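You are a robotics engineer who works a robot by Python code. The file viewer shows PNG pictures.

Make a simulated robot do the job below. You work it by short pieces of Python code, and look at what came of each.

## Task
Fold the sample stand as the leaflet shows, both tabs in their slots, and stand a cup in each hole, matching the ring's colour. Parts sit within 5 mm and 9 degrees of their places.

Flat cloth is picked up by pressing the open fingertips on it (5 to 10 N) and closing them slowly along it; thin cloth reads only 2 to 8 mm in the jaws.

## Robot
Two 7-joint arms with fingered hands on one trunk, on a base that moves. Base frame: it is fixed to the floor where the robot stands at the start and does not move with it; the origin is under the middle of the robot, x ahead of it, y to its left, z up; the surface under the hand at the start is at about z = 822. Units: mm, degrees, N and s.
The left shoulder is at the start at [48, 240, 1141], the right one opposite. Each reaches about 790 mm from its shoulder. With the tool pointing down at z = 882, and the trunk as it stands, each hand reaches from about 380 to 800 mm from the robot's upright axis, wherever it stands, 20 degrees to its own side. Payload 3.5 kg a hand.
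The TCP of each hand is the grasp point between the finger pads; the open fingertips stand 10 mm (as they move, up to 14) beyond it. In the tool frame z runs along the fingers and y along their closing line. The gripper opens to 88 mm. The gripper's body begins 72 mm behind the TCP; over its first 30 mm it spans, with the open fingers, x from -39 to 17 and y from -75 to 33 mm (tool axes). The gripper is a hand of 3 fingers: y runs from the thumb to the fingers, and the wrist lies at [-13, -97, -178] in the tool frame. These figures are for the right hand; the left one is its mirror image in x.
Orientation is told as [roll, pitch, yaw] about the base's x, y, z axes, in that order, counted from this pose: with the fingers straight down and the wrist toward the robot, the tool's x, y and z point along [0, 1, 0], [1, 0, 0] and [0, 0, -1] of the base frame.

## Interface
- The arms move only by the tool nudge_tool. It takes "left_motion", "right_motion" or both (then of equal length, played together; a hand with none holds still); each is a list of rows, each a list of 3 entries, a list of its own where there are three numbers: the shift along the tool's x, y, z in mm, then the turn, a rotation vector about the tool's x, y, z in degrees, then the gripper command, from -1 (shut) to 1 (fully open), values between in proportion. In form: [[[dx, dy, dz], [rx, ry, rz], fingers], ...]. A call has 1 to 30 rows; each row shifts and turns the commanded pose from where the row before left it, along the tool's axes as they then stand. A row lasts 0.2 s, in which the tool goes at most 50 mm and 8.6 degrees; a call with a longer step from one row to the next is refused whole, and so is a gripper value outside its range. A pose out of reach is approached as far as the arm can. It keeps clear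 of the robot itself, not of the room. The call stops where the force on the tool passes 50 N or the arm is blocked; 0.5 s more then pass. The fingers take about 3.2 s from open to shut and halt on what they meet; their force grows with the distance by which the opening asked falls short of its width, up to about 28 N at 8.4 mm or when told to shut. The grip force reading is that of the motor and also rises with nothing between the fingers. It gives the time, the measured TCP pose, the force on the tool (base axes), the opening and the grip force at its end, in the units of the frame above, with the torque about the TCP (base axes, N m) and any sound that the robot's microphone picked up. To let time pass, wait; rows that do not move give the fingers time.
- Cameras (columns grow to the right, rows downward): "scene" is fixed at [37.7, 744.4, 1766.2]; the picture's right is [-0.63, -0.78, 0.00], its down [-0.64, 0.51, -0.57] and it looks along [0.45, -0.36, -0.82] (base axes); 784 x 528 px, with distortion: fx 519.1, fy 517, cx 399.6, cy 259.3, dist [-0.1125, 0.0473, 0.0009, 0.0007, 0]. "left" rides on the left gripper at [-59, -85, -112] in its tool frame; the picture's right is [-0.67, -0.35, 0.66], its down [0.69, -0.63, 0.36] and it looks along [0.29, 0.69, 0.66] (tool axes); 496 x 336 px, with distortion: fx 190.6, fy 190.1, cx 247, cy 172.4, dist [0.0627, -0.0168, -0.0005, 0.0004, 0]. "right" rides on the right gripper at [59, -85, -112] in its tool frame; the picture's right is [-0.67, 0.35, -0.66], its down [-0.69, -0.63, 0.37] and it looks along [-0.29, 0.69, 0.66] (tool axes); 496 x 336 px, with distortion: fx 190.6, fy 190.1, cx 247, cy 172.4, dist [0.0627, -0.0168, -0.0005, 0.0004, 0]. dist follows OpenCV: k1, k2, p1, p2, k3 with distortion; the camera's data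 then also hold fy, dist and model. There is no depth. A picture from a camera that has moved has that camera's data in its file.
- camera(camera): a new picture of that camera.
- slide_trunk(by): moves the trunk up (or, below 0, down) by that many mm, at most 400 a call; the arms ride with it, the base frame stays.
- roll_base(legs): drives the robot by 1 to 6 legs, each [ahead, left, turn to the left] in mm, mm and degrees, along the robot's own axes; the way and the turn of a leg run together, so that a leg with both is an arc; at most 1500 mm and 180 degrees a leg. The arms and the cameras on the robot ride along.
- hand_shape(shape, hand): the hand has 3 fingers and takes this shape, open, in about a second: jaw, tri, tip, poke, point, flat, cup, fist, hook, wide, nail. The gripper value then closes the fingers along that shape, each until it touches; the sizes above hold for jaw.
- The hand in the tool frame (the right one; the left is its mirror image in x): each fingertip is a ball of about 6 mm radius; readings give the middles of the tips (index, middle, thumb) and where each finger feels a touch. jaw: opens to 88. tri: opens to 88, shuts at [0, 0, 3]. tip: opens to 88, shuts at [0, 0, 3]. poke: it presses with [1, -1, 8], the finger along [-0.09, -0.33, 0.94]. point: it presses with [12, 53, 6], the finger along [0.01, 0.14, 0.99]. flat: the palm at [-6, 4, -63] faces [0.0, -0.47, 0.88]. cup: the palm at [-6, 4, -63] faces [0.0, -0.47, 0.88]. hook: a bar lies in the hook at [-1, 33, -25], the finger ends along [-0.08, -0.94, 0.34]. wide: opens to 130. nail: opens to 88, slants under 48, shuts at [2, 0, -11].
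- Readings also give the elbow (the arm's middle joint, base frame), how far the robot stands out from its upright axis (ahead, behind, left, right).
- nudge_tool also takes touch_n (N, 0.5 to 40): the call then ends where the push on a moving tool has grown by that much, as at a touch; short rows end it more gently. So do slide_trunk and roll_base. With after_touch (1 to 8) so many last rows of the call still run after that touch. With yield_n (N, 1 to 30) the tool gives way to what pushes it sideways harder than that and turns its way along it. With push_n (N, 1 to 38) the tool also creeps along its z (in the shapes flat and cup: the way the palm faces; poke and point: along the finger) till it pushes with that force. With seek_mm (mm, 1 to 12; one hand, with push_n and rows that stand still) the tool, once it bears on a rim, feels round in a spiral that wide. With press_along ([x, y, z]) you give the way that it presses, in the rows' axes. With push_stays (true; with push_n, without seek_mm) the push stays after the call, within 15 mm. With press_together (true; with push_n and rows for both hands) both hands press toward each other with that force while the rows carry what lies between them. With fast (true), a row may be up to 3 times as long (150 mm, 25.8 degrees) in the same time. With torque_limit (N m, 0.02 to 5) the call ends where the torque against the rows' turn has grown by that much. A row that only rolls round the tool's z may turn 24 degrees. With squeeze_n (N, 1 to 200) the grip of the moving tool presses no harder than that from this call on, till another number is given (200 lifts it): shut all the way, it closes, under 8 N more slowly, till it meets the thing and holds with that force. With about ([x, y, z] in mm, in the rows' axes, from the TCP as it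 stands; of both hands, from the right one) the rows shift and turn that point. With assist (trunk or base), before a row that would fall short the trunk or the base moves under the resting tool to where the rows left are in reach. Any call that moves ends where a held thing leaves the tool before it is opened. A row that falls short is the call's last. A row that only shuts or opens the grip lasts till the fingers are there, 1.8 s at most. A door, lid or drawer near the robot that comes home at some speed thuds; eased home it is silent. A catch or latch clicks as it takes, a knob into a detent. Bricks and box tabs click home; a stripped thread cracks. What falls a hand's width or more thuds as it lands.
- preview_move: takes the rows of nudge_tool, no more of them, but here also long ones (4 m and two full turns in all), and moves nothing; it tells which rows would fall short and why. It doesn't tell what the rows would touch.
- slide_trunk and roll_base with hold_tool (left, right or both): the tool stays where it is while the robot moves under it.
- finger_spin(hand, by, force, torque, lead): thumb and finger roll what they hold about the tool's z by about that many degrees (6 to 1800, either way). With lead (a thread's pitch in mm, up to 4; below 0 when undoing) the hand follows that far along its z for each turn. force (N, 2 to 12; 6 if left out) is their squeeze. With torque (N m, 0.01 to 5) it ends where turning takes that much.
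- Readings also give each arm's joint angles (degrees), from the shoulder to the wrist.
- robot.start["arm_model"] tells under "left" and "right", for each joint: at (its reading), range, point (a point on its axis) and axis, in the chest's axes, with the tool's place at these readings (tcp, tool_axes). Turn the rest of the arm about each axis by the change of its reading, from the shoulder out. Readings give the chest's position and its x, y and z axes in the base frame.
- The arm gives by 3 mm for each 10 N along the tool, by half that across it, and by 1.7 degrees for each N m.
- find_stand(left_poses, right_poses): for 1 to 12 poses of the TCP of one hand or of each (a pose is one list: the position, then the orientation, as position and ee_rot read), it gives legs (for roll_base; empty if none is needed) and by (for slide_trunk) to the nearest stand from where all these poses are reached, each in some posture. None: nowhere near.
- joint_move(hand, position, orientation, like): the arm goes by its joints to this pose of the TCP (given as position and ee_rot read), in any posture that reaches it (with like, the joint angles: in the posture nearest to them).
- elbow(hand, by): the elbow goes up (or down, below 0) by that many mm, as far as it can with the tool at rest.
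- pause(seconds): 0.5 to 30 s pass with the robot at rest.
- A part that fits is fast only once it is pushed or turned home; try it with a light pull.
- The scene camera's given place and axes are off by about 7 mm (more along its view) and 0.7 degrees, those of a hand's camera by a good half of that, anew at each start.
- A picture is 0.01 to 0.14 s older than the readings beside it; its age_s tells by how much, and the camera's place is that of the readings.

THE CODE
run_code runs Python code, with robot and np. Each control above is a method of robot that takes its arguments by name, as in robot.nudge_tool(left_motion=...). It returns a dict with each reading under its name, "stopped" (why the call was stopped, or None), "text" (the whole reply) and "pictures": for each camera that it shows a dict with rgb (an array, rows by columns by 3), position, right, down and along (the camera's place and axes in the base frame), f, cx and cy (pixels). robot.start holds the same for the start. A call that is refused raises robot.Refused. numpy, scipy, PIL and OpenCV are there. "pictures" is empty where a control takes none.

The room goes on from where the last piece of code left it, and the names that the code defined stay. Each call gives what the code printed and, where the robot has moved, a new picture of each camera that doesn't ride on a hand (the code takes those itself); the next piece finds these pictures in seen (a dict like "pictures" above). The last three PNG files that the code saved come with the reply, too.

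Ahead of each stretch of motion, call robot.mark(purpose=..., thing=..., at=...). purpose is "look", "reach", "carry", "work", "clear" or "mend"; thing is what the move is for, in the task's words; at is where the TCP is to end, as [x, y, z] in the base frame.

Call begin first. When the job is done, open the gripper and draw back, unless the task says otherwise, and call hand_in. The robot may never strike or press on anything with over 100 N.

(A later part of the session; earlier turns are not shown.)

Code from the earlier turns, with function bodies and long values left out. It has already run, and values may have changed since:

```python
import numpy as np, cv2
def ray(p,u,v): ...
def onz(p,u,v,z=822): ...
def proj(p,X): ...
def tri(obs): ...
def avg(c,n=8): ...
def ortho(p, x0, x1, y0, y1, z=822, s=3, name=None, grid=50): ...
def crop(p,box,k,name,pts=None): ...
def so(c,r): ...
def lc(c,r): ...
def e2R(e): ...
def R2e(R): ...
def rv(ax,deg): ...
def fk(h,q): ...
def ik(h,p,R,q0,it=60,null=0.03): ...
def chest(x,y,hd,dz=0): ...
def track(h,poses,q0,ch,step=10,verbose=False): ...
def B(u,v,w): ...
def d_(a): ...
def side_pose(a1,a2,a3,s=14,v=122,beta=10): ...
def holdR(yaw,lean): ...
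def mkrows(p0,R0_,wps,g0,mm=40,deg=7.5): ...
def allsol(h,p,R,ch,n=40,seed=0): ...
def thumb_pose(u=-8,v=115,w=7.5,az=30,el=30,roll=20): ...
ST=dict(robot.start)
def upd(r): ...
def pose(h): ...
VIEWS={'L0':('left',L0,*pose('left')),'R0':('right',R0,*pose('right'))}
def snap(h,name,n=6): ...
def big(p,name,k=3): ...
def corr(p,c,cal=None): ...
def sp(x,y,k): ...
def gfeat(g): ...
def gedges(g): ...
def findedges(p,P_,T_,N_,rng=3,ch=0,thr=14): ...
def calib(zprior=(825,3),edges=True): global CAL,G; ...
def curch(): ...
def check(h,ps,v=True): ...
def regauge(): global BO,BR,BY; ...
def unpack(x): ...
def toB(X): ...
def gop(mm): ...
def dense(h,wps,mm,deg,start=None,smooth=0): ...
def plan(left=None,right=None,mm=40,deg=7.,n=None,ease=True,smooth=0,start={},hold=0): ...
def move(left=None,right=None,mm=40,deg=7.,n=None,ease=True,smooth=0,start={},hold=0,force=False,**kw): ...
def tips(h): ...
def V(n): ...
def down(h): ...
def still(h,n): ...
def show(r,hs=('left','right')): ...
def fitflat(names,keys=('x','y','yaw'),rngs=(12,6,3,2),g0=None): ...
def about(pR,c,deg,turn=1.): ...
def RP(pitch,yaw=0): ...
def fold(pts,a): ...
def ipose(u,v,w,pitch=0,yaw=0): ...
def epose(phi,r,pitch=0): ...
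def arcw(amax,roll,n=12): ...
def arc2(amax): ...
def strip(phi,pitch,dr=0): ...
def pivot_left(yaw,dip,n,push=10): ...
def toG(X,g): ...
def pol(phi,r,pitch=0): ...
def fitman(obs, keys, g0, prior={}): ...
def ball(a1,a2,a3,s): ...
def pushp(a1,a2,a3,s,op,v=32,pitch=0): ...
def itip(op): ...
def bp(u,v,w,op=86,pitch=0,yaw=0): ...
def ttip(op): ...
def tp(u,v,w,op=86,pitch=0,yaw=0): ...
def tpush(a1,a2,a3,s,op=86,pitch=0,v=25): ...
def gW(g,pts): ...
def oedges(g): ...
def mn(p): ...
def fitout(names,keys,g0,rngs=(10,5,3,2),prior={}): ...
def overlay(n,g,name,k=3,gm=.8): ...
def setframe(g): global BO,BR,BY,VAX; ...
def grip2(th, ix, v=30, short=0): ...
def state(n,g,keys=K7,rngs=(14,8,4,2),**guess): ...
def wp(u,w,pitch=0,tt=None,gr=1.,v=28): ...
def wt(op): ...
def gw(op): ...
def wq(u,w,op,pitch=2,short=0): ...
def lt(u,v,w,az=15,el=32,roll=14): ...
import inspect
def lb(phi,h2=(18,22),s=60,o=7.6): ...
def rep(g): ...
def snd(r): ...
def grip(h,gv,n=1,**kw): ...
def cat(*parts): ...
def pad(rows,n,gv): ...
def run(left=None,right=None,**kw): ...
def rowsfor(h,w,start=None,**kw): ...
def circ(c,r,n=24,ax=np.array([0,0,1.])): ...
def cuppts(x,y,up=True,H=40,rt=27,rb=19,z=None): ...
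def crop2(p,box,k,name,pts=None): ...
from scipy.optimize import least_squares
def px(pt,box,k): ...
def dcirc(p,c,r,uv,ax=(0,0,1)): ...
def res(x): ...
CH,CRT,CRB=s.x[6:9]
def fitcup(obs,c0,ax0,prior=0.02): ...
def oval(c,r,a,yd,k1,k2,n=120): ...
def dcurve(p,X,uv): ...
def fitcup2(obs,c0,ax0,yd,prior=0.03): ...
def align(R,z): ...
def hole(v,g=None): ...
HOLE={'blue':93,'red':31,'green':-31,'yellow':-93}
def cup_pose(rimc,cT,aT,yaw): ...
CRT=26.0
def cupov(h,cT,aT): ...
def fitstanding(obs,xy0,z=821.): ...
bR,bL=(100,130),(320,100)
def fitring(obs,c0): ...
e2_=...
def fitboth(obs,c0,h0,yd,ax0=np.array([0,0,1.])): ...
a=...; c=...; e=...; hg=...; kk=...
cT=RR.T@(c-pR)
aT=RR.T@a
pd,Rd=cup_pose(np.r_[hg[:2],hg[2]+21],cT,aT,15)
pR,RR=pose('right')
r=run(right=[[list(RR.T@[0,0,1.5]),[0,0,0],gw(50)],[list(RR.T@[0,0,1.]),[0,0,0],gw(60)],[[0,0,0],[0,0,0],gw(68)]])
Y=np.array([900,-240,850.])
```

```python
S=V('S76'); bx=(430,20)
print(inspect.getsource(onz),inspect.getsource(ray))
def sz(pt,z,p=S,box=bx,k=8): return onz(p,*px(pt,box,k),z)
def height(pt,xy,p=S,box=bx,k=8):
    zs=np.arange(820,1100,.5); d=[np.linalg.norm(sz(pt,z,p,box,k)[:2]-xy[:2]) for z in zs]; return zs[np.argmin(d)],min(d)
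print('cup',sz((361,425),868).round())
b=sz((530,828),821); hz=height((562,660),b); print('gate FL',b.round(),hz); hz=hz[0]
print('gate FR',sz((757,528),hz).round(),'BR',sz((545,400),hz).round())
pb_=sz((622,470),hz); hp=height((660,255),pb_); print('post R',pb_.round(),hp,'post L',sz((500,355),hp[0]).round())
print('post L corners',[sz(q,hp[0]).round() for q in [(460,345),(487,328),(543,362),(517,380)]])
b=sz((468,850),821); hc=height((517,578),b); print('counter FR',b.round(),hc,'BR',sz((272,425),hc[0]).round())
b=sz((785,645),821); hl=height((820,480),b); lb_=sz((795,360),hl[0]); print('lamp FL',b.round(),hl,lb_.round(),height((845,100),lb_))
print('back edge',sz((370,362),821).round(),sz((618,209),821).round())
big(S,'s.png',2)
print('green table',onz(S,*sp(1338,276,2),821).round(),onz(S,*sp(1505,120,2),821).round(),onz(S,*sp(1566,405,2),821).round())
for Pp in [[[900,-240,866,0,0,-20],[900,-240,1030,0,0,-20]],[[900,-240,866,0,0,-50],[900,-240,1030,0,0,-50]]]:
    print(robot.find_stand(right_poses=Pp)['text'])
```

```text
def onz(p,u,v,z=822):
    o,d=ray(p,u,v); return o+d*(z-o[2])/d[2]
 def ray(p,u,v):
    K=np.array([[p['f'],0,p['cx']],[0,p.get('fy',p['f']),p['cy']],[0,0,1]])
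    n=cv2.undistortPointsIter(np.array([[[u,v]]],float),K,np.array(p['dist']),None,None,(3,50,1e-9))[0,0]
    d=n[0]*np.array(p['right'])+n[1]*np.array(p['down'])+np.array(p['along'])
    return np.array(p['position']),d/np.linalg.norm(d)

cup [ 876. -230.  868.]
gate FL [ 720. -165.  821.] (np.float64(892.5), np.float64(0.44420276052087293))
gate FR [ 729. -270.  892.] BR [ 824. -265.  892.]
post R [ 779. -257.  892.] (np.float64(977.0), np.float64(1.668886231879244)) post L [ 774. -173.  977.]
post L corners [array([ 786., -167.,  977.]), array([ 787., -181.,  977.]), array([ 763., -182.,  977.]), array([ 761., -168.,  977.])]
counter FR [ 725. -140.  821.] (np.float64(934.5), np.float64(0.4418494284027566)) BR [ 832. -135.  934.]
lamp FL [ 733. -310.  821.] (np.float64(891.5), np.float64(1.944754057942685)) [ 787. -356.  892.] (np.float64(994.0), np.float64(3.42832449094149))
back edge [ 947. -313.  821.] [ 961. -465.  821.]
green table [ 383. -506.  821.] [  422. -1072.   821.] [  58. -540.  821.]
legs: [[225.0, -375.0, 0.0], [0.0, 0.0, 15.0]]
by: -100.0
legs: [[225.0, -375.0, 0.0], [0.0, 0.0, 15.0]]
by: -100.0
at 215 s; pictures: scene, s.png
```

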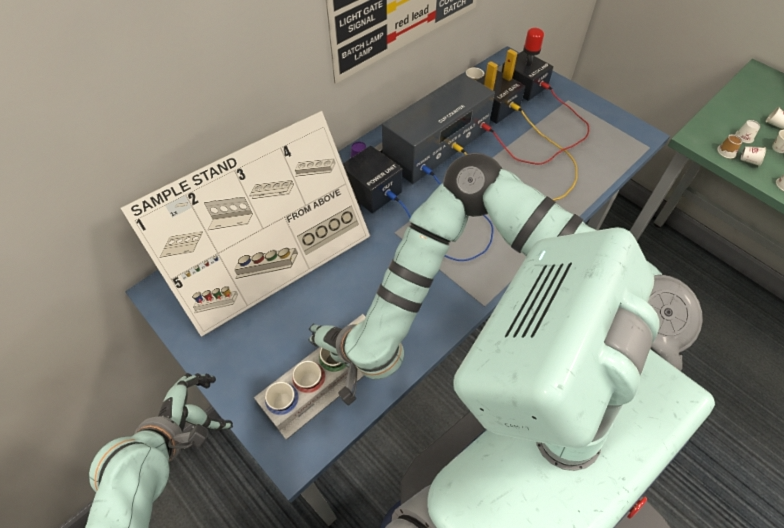

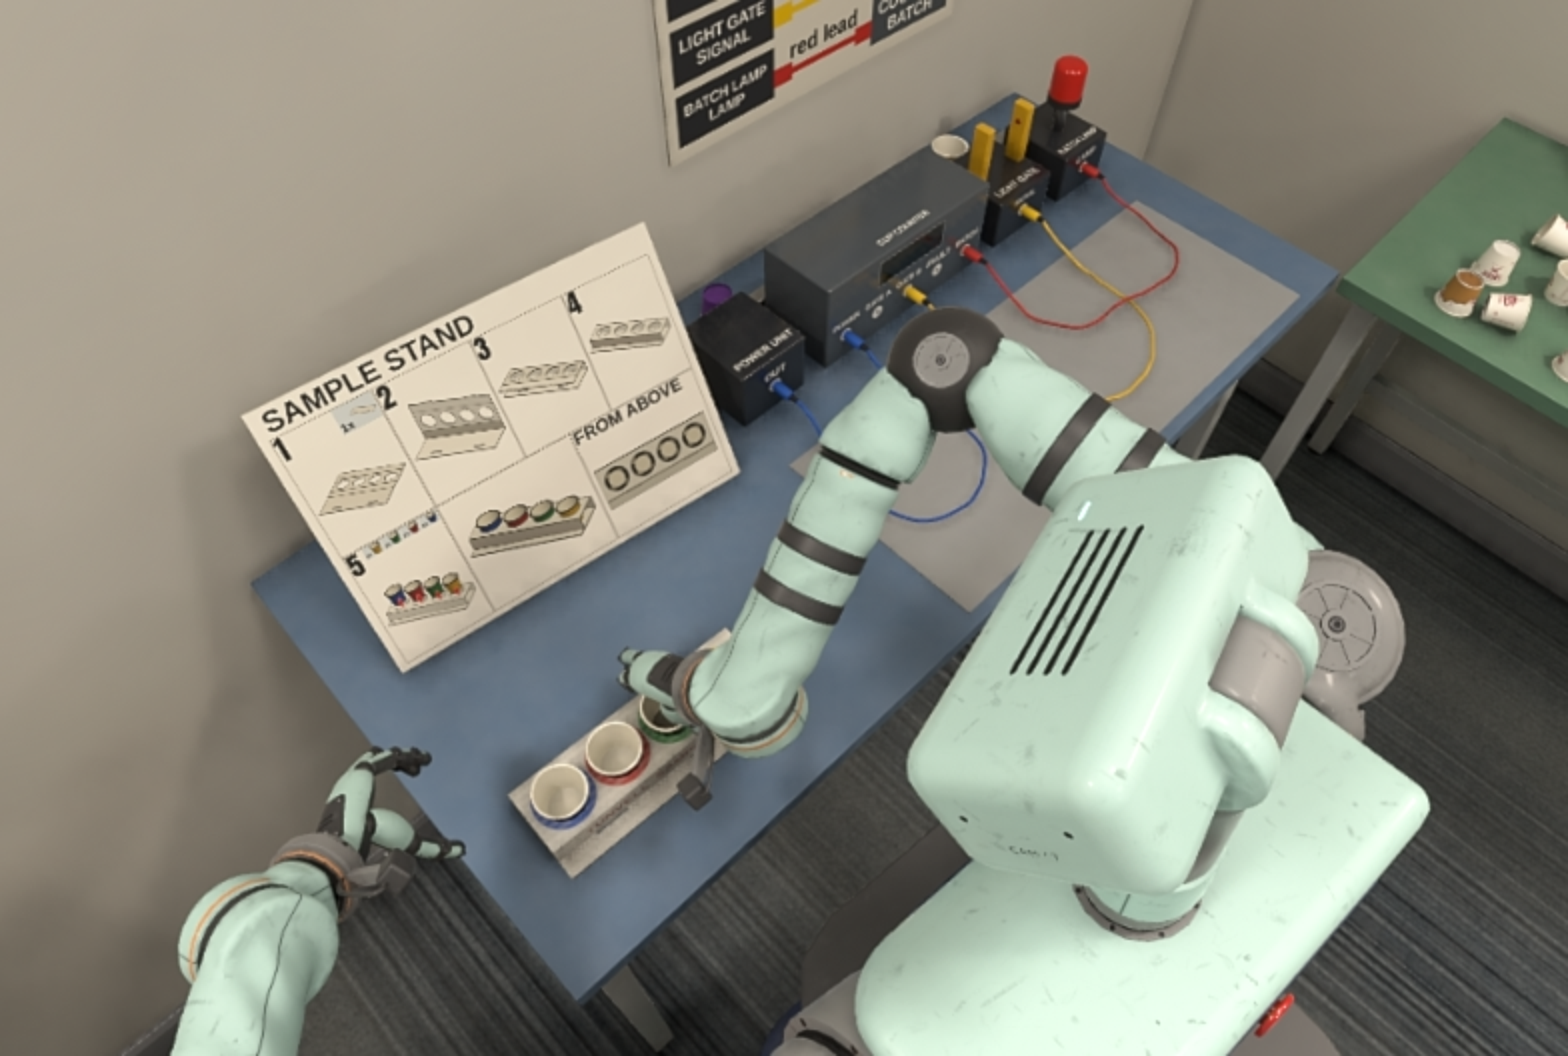

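```python
q=np.array(ST['right_joint angles']); P_,R_,pts,axs=fk('right',q)
print(((pts-P_)@R_).round(1)[3:],(axs@R_).round(2)[3:])
w7=((pts-P_)@R_)[5]; a7=(axs@R_)[6]; a7=a7*np.sign(a7[2])
def handpts():
    return np.vstack([circ(w7+a7*s_,r_,20,a7) for s_,r_ in [(100,28),(85,33),(65,35),(45,38),(20,45),(0,45)]]+[[59,-85,-112]])
def inview(n,hn,X,file,box,k):
    p,R=VIEWS[hn][2:]; crop2(V(n),box,k,file,X@R.T+p)
inview('L62','R62',handpts(),'l.png',(290,180,496,336),6)
VIEWS['R76']=('right',None,*pose('right'))
inview('S69','R69',handpts(),'s.png',(315,160,475,290),7)
inview('S76','R76',handpts(),'c.png',(295,290,435,420),7)
```

```text
[[-260.8  -98.5 -322.7]
 [-179.5  -78.4 -275.8]
 [ -12.7  -97.  -177.8]
 [ -12.7  -63.8 -133.9]] [[ 0.5  -0.03 -0.86]
 [ 0.86 -0.1   0.5 ]
 [-0.   -0.39  0.92]
 [ 0.    0.6   0.8 ]]
at 215 s; pictures: l.png, s.png, c.png
```

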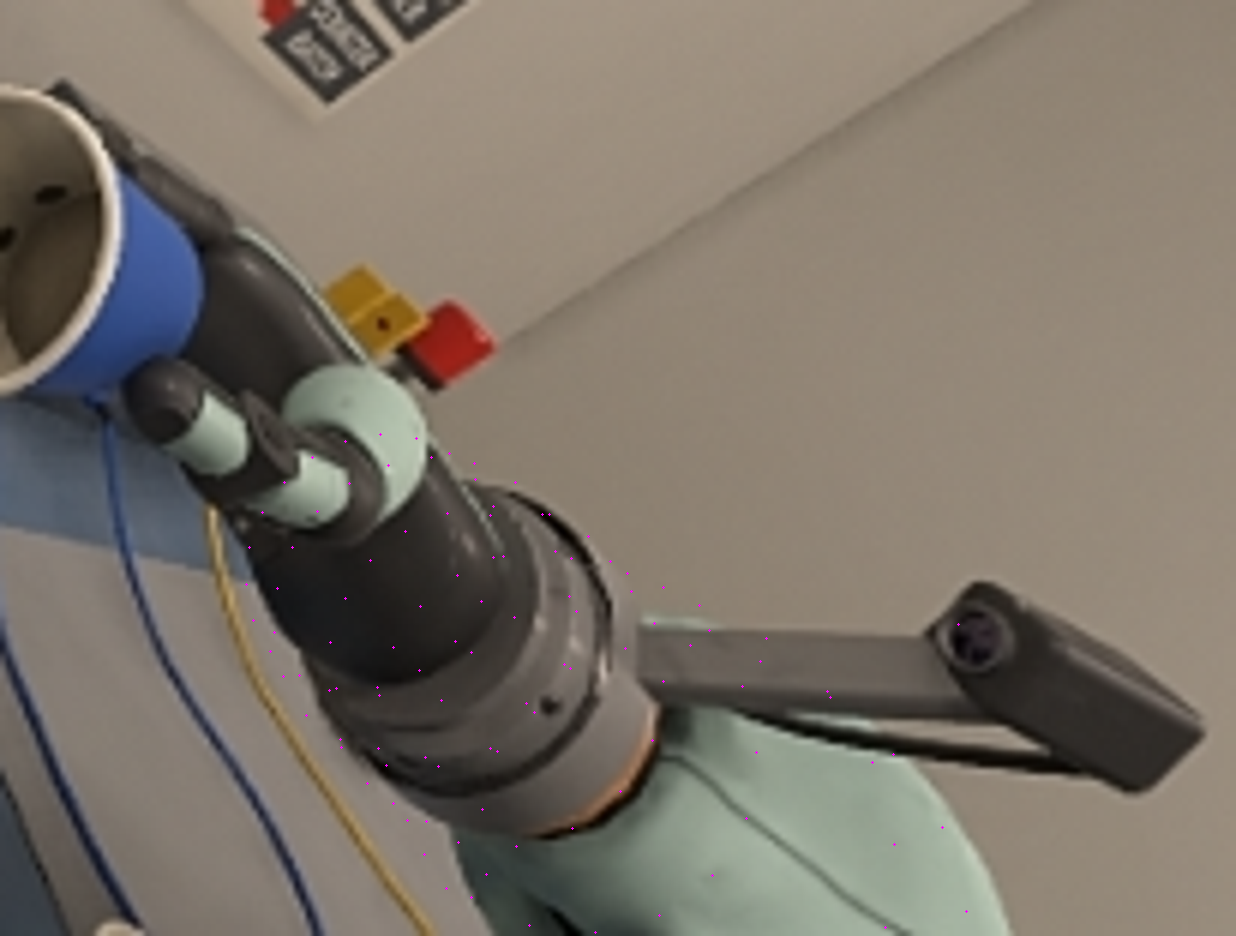

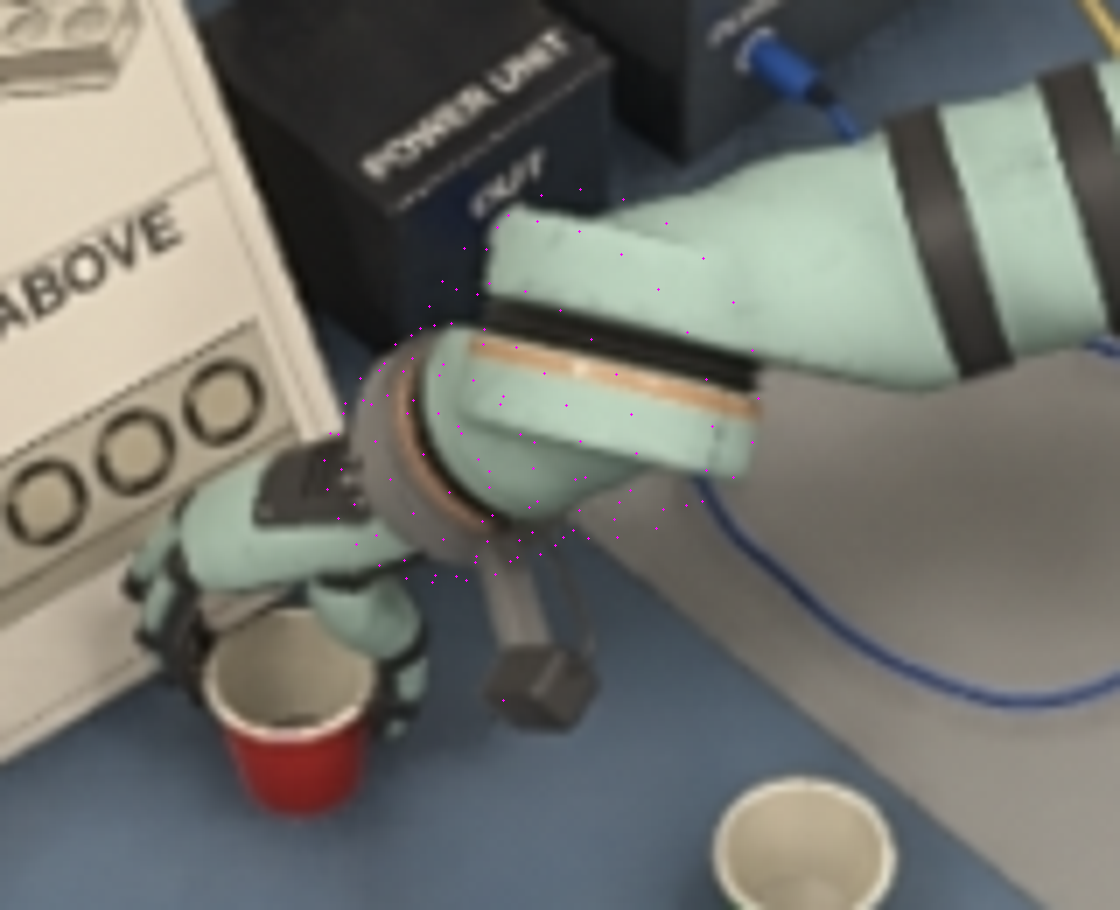

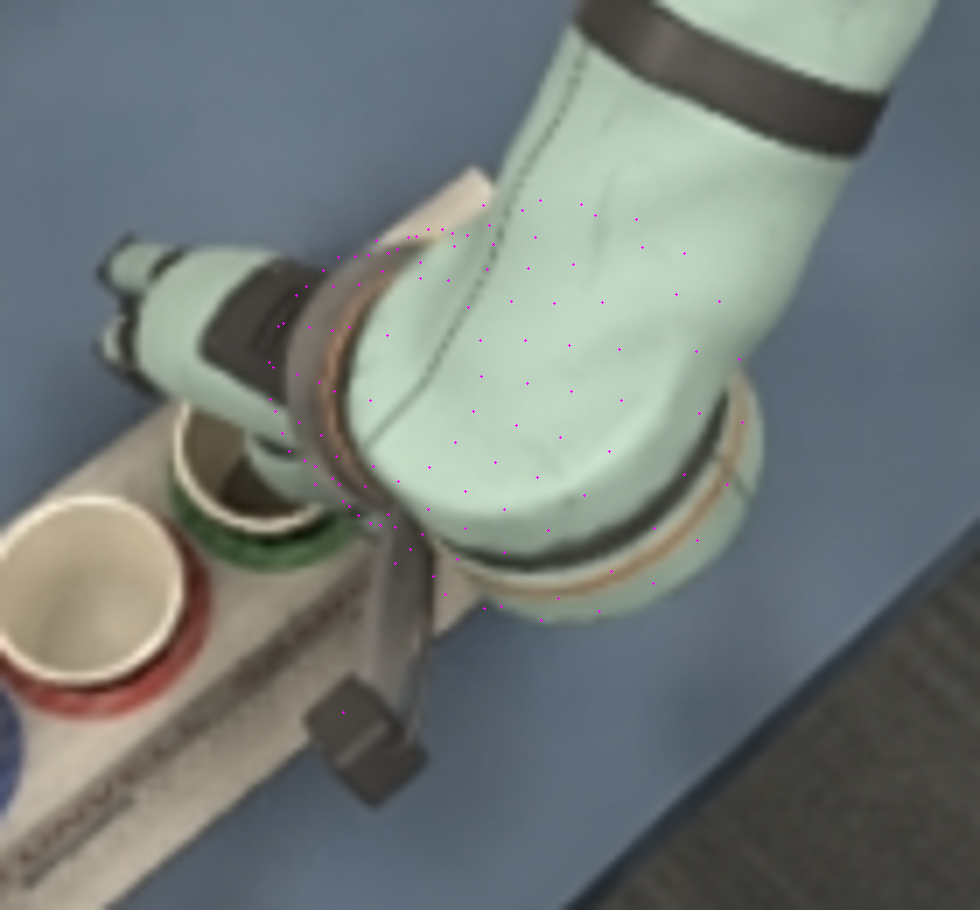

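```python
def seg(a,b,r0,r1=None,n=5):
    r1=r0 if r1 is None else r1
    return [np.r_[np.array(a,float)*(1-t)+np.array(b,float)*t,r0*(1-t)+r1*t] for t in np.linspace(0,1,n)]
cam=np.array([59,-85,-112.]); cd=np.array([-.29,.69,.66])
def handS(op=64):
    y=op/2+6
    S_=seg(w7+a7*45,w7+a7*70,34,34,3)+seg(w7+a7*85,w7+a7*110,30,26,3)+[np.r_[w7,47]]+seg(cam-cd*6,cam-cd*24,14)+seg(w7+a7*58,cam-cd*14,8)
    S_+=seg([-8,0,-80],[-5,25,-58],24,20,3)+seg([5,35,-48],[5,y+4,-18],10,8,3)+seg([-12,35,-48],[-10,y+4,-18],10,8,3)+seg([5,y+4,-18],[5,y,3],8,6.5,3)+seg([-10,y+4,-18],[-9,y,3],8,6.5,3)
    S_+=seg([0,-25,-60],[0,-y,-18],18,9,4)+seg([0,-y,-18],[0,-y,2],9,7,3)
    return np.array(S_)
TY=rv([0,0,1],5.6)
def boxd(X,c,h):
    d=np.abs((X-np.array(c))@TY)-np.array(h); return np.linalg.norm(np.maximum(d,0),axis=1)+np.minimum(d.max(1),0)
OB={'gate':([773,-214,856],[50,54,37]),'postL':([774,-174,935],[13,8,43]),'postR':([780,-257,935],[13,8,43]),'counter':([763,13,878],[57,152,57]),
    'lampbox':([786,-357,856],[50,53,36]),'lamp':([787,-356,945],[22,22,52]),'wall':([939+100,-220,1200],[100,1500,600])}
def clear(p,R,op=64,extra=None):
    S_=handS(op); X=S_[:,:3]@R.T+p; rr=S_[:,3]
    if extra is not None: X=np.vstack([X,extra[:,:3]]); rr=np.r_[rr,extra[:,3]]
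    return {k:round(float((boxd(X,*b)-rr).min())) for k,b in OB.items()}
py=np.array([876,-230,864.])
for yaw in [-90,-75,-65,-55,-45,-30,0,20,40,60,75,90]:
    print(yaw,clear(py,e2R([0,0,yaw])))
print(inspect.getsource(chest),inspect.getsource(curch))
```

```text
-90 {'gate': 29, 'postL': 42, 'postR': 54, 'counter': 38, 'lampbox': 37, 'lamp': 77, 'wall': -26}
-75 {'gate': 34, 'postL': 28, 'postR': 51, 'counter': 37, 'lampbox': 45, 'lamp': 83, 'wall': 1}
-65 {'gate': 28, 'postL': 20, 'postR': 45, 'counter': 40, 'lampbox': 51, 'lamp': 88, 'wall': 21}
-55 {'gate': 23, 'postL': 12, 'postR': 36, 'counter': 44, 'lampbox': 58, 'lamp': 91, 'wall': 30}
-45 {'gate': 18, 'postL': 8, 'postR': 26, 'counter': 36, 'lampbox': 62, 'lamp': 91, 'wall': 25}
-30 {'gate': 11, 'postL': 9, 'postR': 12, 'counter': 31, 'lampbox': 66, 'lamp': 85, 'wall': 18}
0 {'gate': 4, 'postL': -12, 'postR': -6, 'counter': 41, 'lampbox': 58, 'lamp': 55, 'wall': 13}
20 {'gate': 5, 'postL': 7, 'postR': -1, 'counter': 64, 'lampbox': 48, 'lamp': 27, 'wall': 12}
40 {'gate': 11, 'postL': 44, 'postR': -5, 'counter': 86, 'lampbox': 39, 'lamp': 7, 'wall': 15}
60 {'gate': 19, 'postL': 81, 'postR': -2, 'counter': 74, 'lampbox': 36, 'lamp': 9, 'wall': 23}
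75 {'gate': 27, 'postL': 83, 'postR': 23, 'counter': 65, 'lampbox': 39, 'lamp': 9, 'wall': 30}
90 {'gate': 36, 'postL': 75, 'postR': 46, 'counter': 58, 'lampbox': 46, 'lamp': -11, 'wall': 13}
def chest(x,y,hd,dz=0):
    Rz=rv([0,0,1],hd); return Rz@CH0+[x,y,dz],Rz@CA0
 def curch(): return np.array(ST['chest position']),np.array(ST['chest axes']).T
at 215 s; pictures: none, as the robot has not moved
```

```python
def base(): return np.array(ST['robot x, y, heading'],float)
def chest_at(x,y,hd):
    b=base(); c,A=curch(); Z=rv([0,0,1],hd-b[2]); return Z@(c-[b[0],b[1],0])+[x,y,0],Z@A
def to_now(p,R,st):
    b=base(); Z=rv([0,0,1],b[2]-st[2]); return Z@(np.array(p,float)-[st[0],st[1],0])+[b[0],b[1],0],Z@R
Ry=e2R([0,0,-65]); pR,RR=pose('right')
for st in [(150,60,15),(150,100,15),(150,20,15),(130,60,30),(150,80,25),(180,100,10),(110,30,35)]:
    pre=(np.array([760,-90,1035.]),e2R([0,0,-55]))
    ps=[(pR+[0,0,45],RR)]+[to_now(*w,st) for w in [pre,(py+[0,0,150],Ry),(py,Ry)]]
    o=track('right',ps,ST['right_joint angles'],curch())
    print(st,ps[1][0].round(),[ (q.round().astype(int).tolist(),round(e),int(pt[3][2])) for q,e,pt in o[1:]])
```

```text
(150, 60, 15) [ 545.  208. 1035.] [([125, 62, -119, 96, -125, 102, -90], 0, 1310), ([109, 61, -116, 57, -122, 94, -110], 0, 1245), ([90, 54, -111, 51, -124, 80, -97], 0, 1158)]
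(150, 100, 15) [ 534.  170. 1035.] [([124, 69, -120, 99, -128, 101, -93], 0, 1306), ([107, 65, -114, 56, -123, 91, -113], 0, 1241), ([88, 57, -109, 51, -123, 77, -100], 0, 1156)]
(150, 20, 15) [ 555.  247. 1035.] [([125, 55, -119, 92, -122, 103, -89], 0, 1312), ([110, 56, -117, 56, -121, 96, -108], 0, 1247), ([92, 49, -112, 51, -123, 83, -96], 0, 1157)]
(130, 60, 30) [ 465.   66. 1035.] [([125, 87, -121, 106, -137, 112, -94], 0, 1289), ([106, 86, -114, 69, -131, 96, -109], 0, 1246), ([83, 78, -107, 65, -127, 79, -92], 0, 1176)]
(150, 80, 25) [ 476.   99. 1035.] [([126, 83, -122, 108, -135, 109, -92], 0, 1296), ([108, 83, -114, 71, -130, 95, -109], 0, 1250), ([86, 75, -108, 67, -128, 79, -92], 0, 1177)]
(180, 100, 10) [ 532.  223. 1035.] [([126, 63, -119, 101, -126, 101, -89], 0, 1314), ([110, 61, -115, 62, -123, 92, -110], 0, 1250), ([92, 54, -111, 57, -125, 79, -96], 0, 1165)]
(110, 30, 35) [ 458.   40. 1035.] [([124, 89, -121, 104, -138, 114, -95], 0, 1283), ([105, 89, -113, 67, -131, 97, -110], 0, 1243), ([81, 80, -107, 63, -125, 79, -92], 0, 1174)]
at 215 s; pictures: none, as the robot has not moved
```

```python
st=(140,60,20)
pre=(np.array([760,-90,1035.]),e2R([0,0,-55]))
pn,Rn=to_now(*pre,st); pR,RR=pose('right')
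W=[(pR+[0,0,38],RR,gw(68)),(pR+[8,-50,85],e2R([-4,-2,3]),gw(68)),(pn,Rn,gw(68))]
check('right',W)
robot.mark(purpose='reach',thing='yellow cup',at=[876,-230,864])
r=move(right=W,mm=40,deg=7.5,smooth=0.4); show(r,['right'])
snap('left','L77',4)
b=base(); th=st[2]-b[2]; d=rv([0,0,1],-b[2]-th/2)@[st[0]-b[0],st[1]-b[1],0]/np.sinc(th/360)
print(d)
r=upd(robot.roll_base(legs=[[float(d[0]),float(d[1]),float(th)]])); show(r,['left','right']); print(base())
snap('right','R78',6); snap('left','L78',4)
def obpts():
    out=[]
    for k,(c_,h_) in OB.items():
        if k=='wall': continue
        out+=[np.array(c_)+TY@(np.array(h_)*[i,j,1]) for i in (-1,1) for j in (-1,1)]
    return np.vstack([out,cuppts(py[0],py[1],True,CH-1.2,CRT,CRB,821)])
crop2(V('R78'),(0,0,496,336),3,'r.png',obpts()); crop2(V('L77'),(290,100,470,260),6,'l.png')
```

```text
[118, 20, -107, 109, -148, 80, -90] 0 elb [353, 329, 1248] wr [317, 558, 1078]
[124, 30, -107, 115, -139, 81, -87] 0 elb [340, 288, 1294] wr [329, 523, 1128]
[125, 70, -120, 99, -128, 104, -91] 0 elb [263, 95, 1306] wr [488, 248, 1213]
every row is in reach
t 218.3 stopped: None
R posit=[527.6, 157.5, 1039.4] ee_ro=[0.1, -0.2, -74.6] force=[0.0, 0.4, -0.3] ft_to=[-0.02, 0.0, -0.02] width=69.8 gripp=0.2 finge=[[5.0, 40.5, 3.7], [-9.4, 39.7, 4.2], [0.2, -41.0, 3.4]] joint=[123.2, 70.9, -117.1, 99.3, -130.7, 107.2, -92.5]
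[  66.1  -470.22    0.  ]
t 221.6 stopped: None
L posit=[456.7, 468.9, 963.4] ee_ro=[-34.9, 0.2, 11.9] force=[0.5, 0.5, 0.6] ft_to=[0.01, -0.01, -0.02] width=71.0 gripp=0.0 finge=[[-4.5, 41.2, 4.1], [10.3, 41.1, 3.2], [0.2, -42.1, 2.6]] joint=[13.4, 92.2, -13.1, 119.8, 113.8, -39.7, 38.4]
R posit=[763.7, -93.4, 1038.8] ee_ro=[0.0, -0.3, -54.6] force=[0.1, 0.8, 0.9] ft_to=[0.0, 0.0, -0.01] width=69.8 gripp=0.1 finge=[[5.0, 40.5, 3.7], [-9.4, 39.7, 4.2], [0.2, -41.0, 3.4]] joint=[123.2, 70.9, -117.1, 99.5, -130.8, 107.2, -92.3]
[142.6  54.2  20.1]
at 222 s; pictures: scene, r.png, l.png
```

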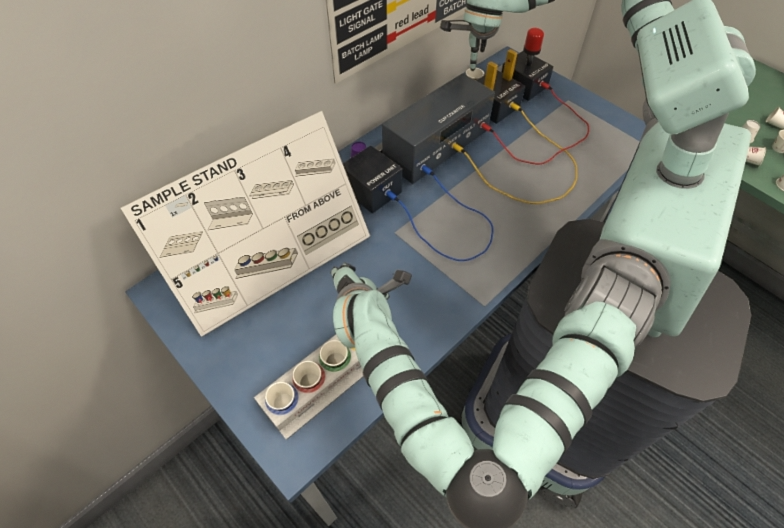

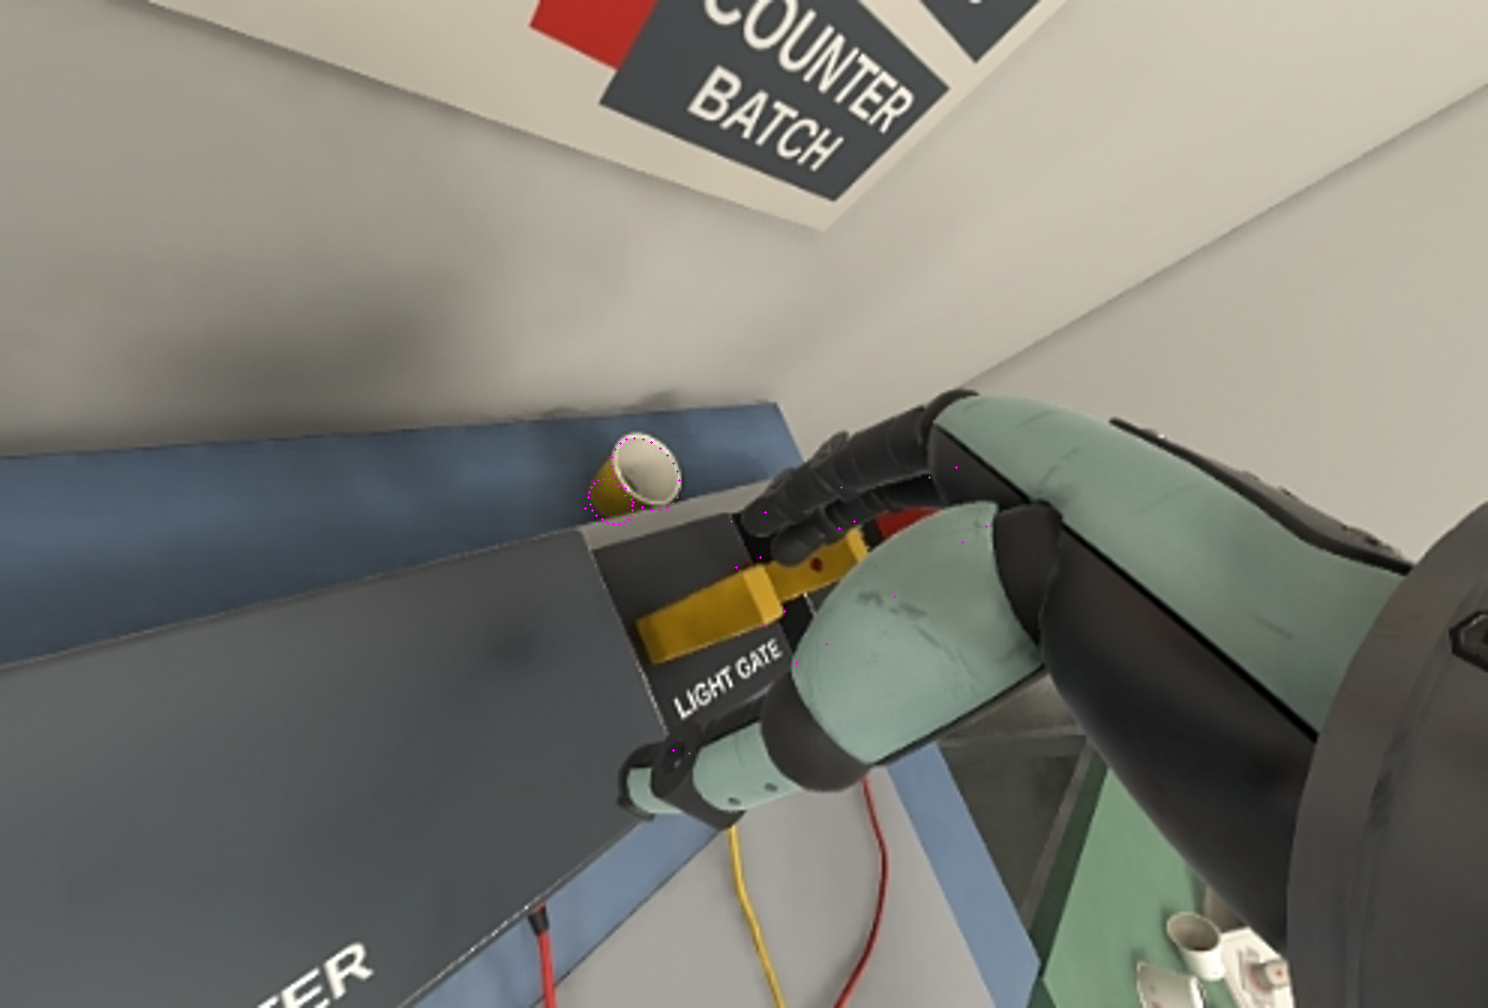

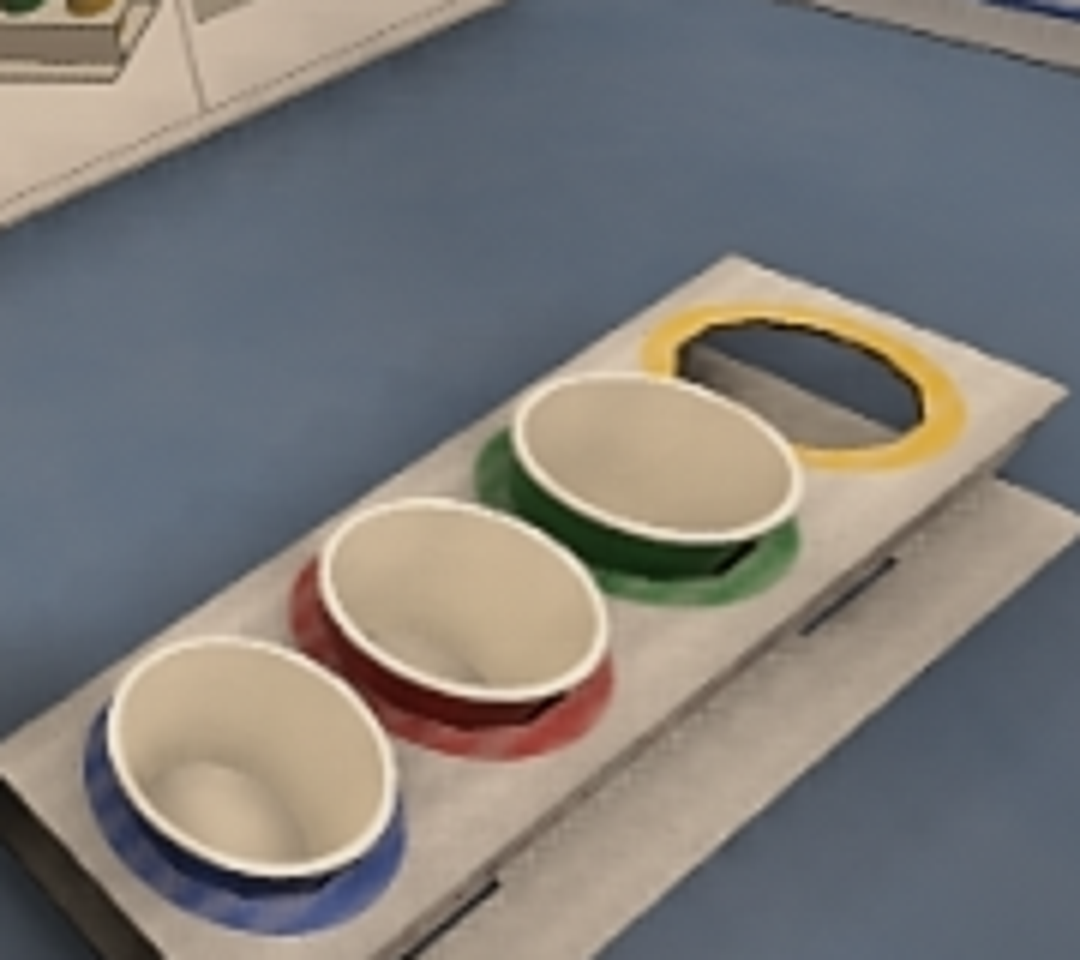

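```python
print(r['text'][-420:])
crop2(V('R78'),(180,120,310,240),9,'r.png',obpts())
crop2(V('L78'),(0,0,496,336),3,'l.png')
VIEWS['S78']=('scene',avg('scene',8),None,None)
crop2(V('S78'),(440,130,784,420),4,'s.png')
bL=(290,100)
for nm,rim,ring in [('blue',[(107,725),(135,662),(215,634),(320,668),(385,740),(397,795),(370,855),(285,879),(190,850),(125,785)],[(84,765),(100,835),(170,900),(290,935),(380,905),(407,840)]),
 ('red',[(319,575),(350,520),(425,496),(520,520),(590,580),(609,630),(575,683),(495,702),(400,675),(335,620)],[(289,610),(320,675),(400,735),(500,760),(585,735),(614,680)]),
 ('green',[(512,430),(545,388),(620,371),(720,392),(785,440),(804,485),(770,528),(690,543),(590,515),(528,470)],[(474,478),(485,447),(610,590),(690,606),(770,585),(801,545)])]:
    hc,e1=fitring([('L77',bL,6,ring)],hole(HOLE[nm]))
    f=lambda x:np.array(dcirc(V('L77'),x[:3],CRT,[px(q,bL,6) for q in rim],[x[3]/57.3,x[4]/57.3,1])+[.02*x[3],.02*x[4]])
    s=least_squares(f,np.r_[hc+[0,0,16],0,0],jac=lambda x:np.stack([(f(x+e*.2)-f(x-e*.2))/.4 for e in np.eye(5)],1))
    print(nm,hc.round(1),(s.x[:3]-hc).round(1),s.x[3:].round(1),np.abs(s.fun).mean().round(2))
```

```text
, [-9.4, 39.7, 4.2], [0.2, -41.0, 3.4]]
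right_joint angles: [123.2, 70.9, -117.1, 99.5, -130.8, 107.2, -92.3]
right_elbow: [537.6, -249.0, 1299.4]
trunk travel left (down, up): [-223.0, 231.0]
robot x, y, heading: [142.6, 54.2, 20.1]
stands out: [582.0, 262.0, 604.0, 498.0]
chest position: [156.9, 59.3, 1145.7]
chest axes: [[0.9294, 0.3393, -0.145], [-0.3429, 0.9394, 0.0003], [0.1363, 0.0494, 0.9894]]
stops so far: 1
blue [419.4 702.9 855.8] [-0.3  1.5 17.6] [-2.8 -3.7] 0.08
red [423.2 640.2 854.8] [ 1.3 -0.3 13.2] [-1.3  1.8] 0.14
green [426.7 577.8 854.7] [ 1.6 -1.5 13.9] [-0.   1.8] 0.13
at 222 s; pictures: r.png, l.png, s.png
```

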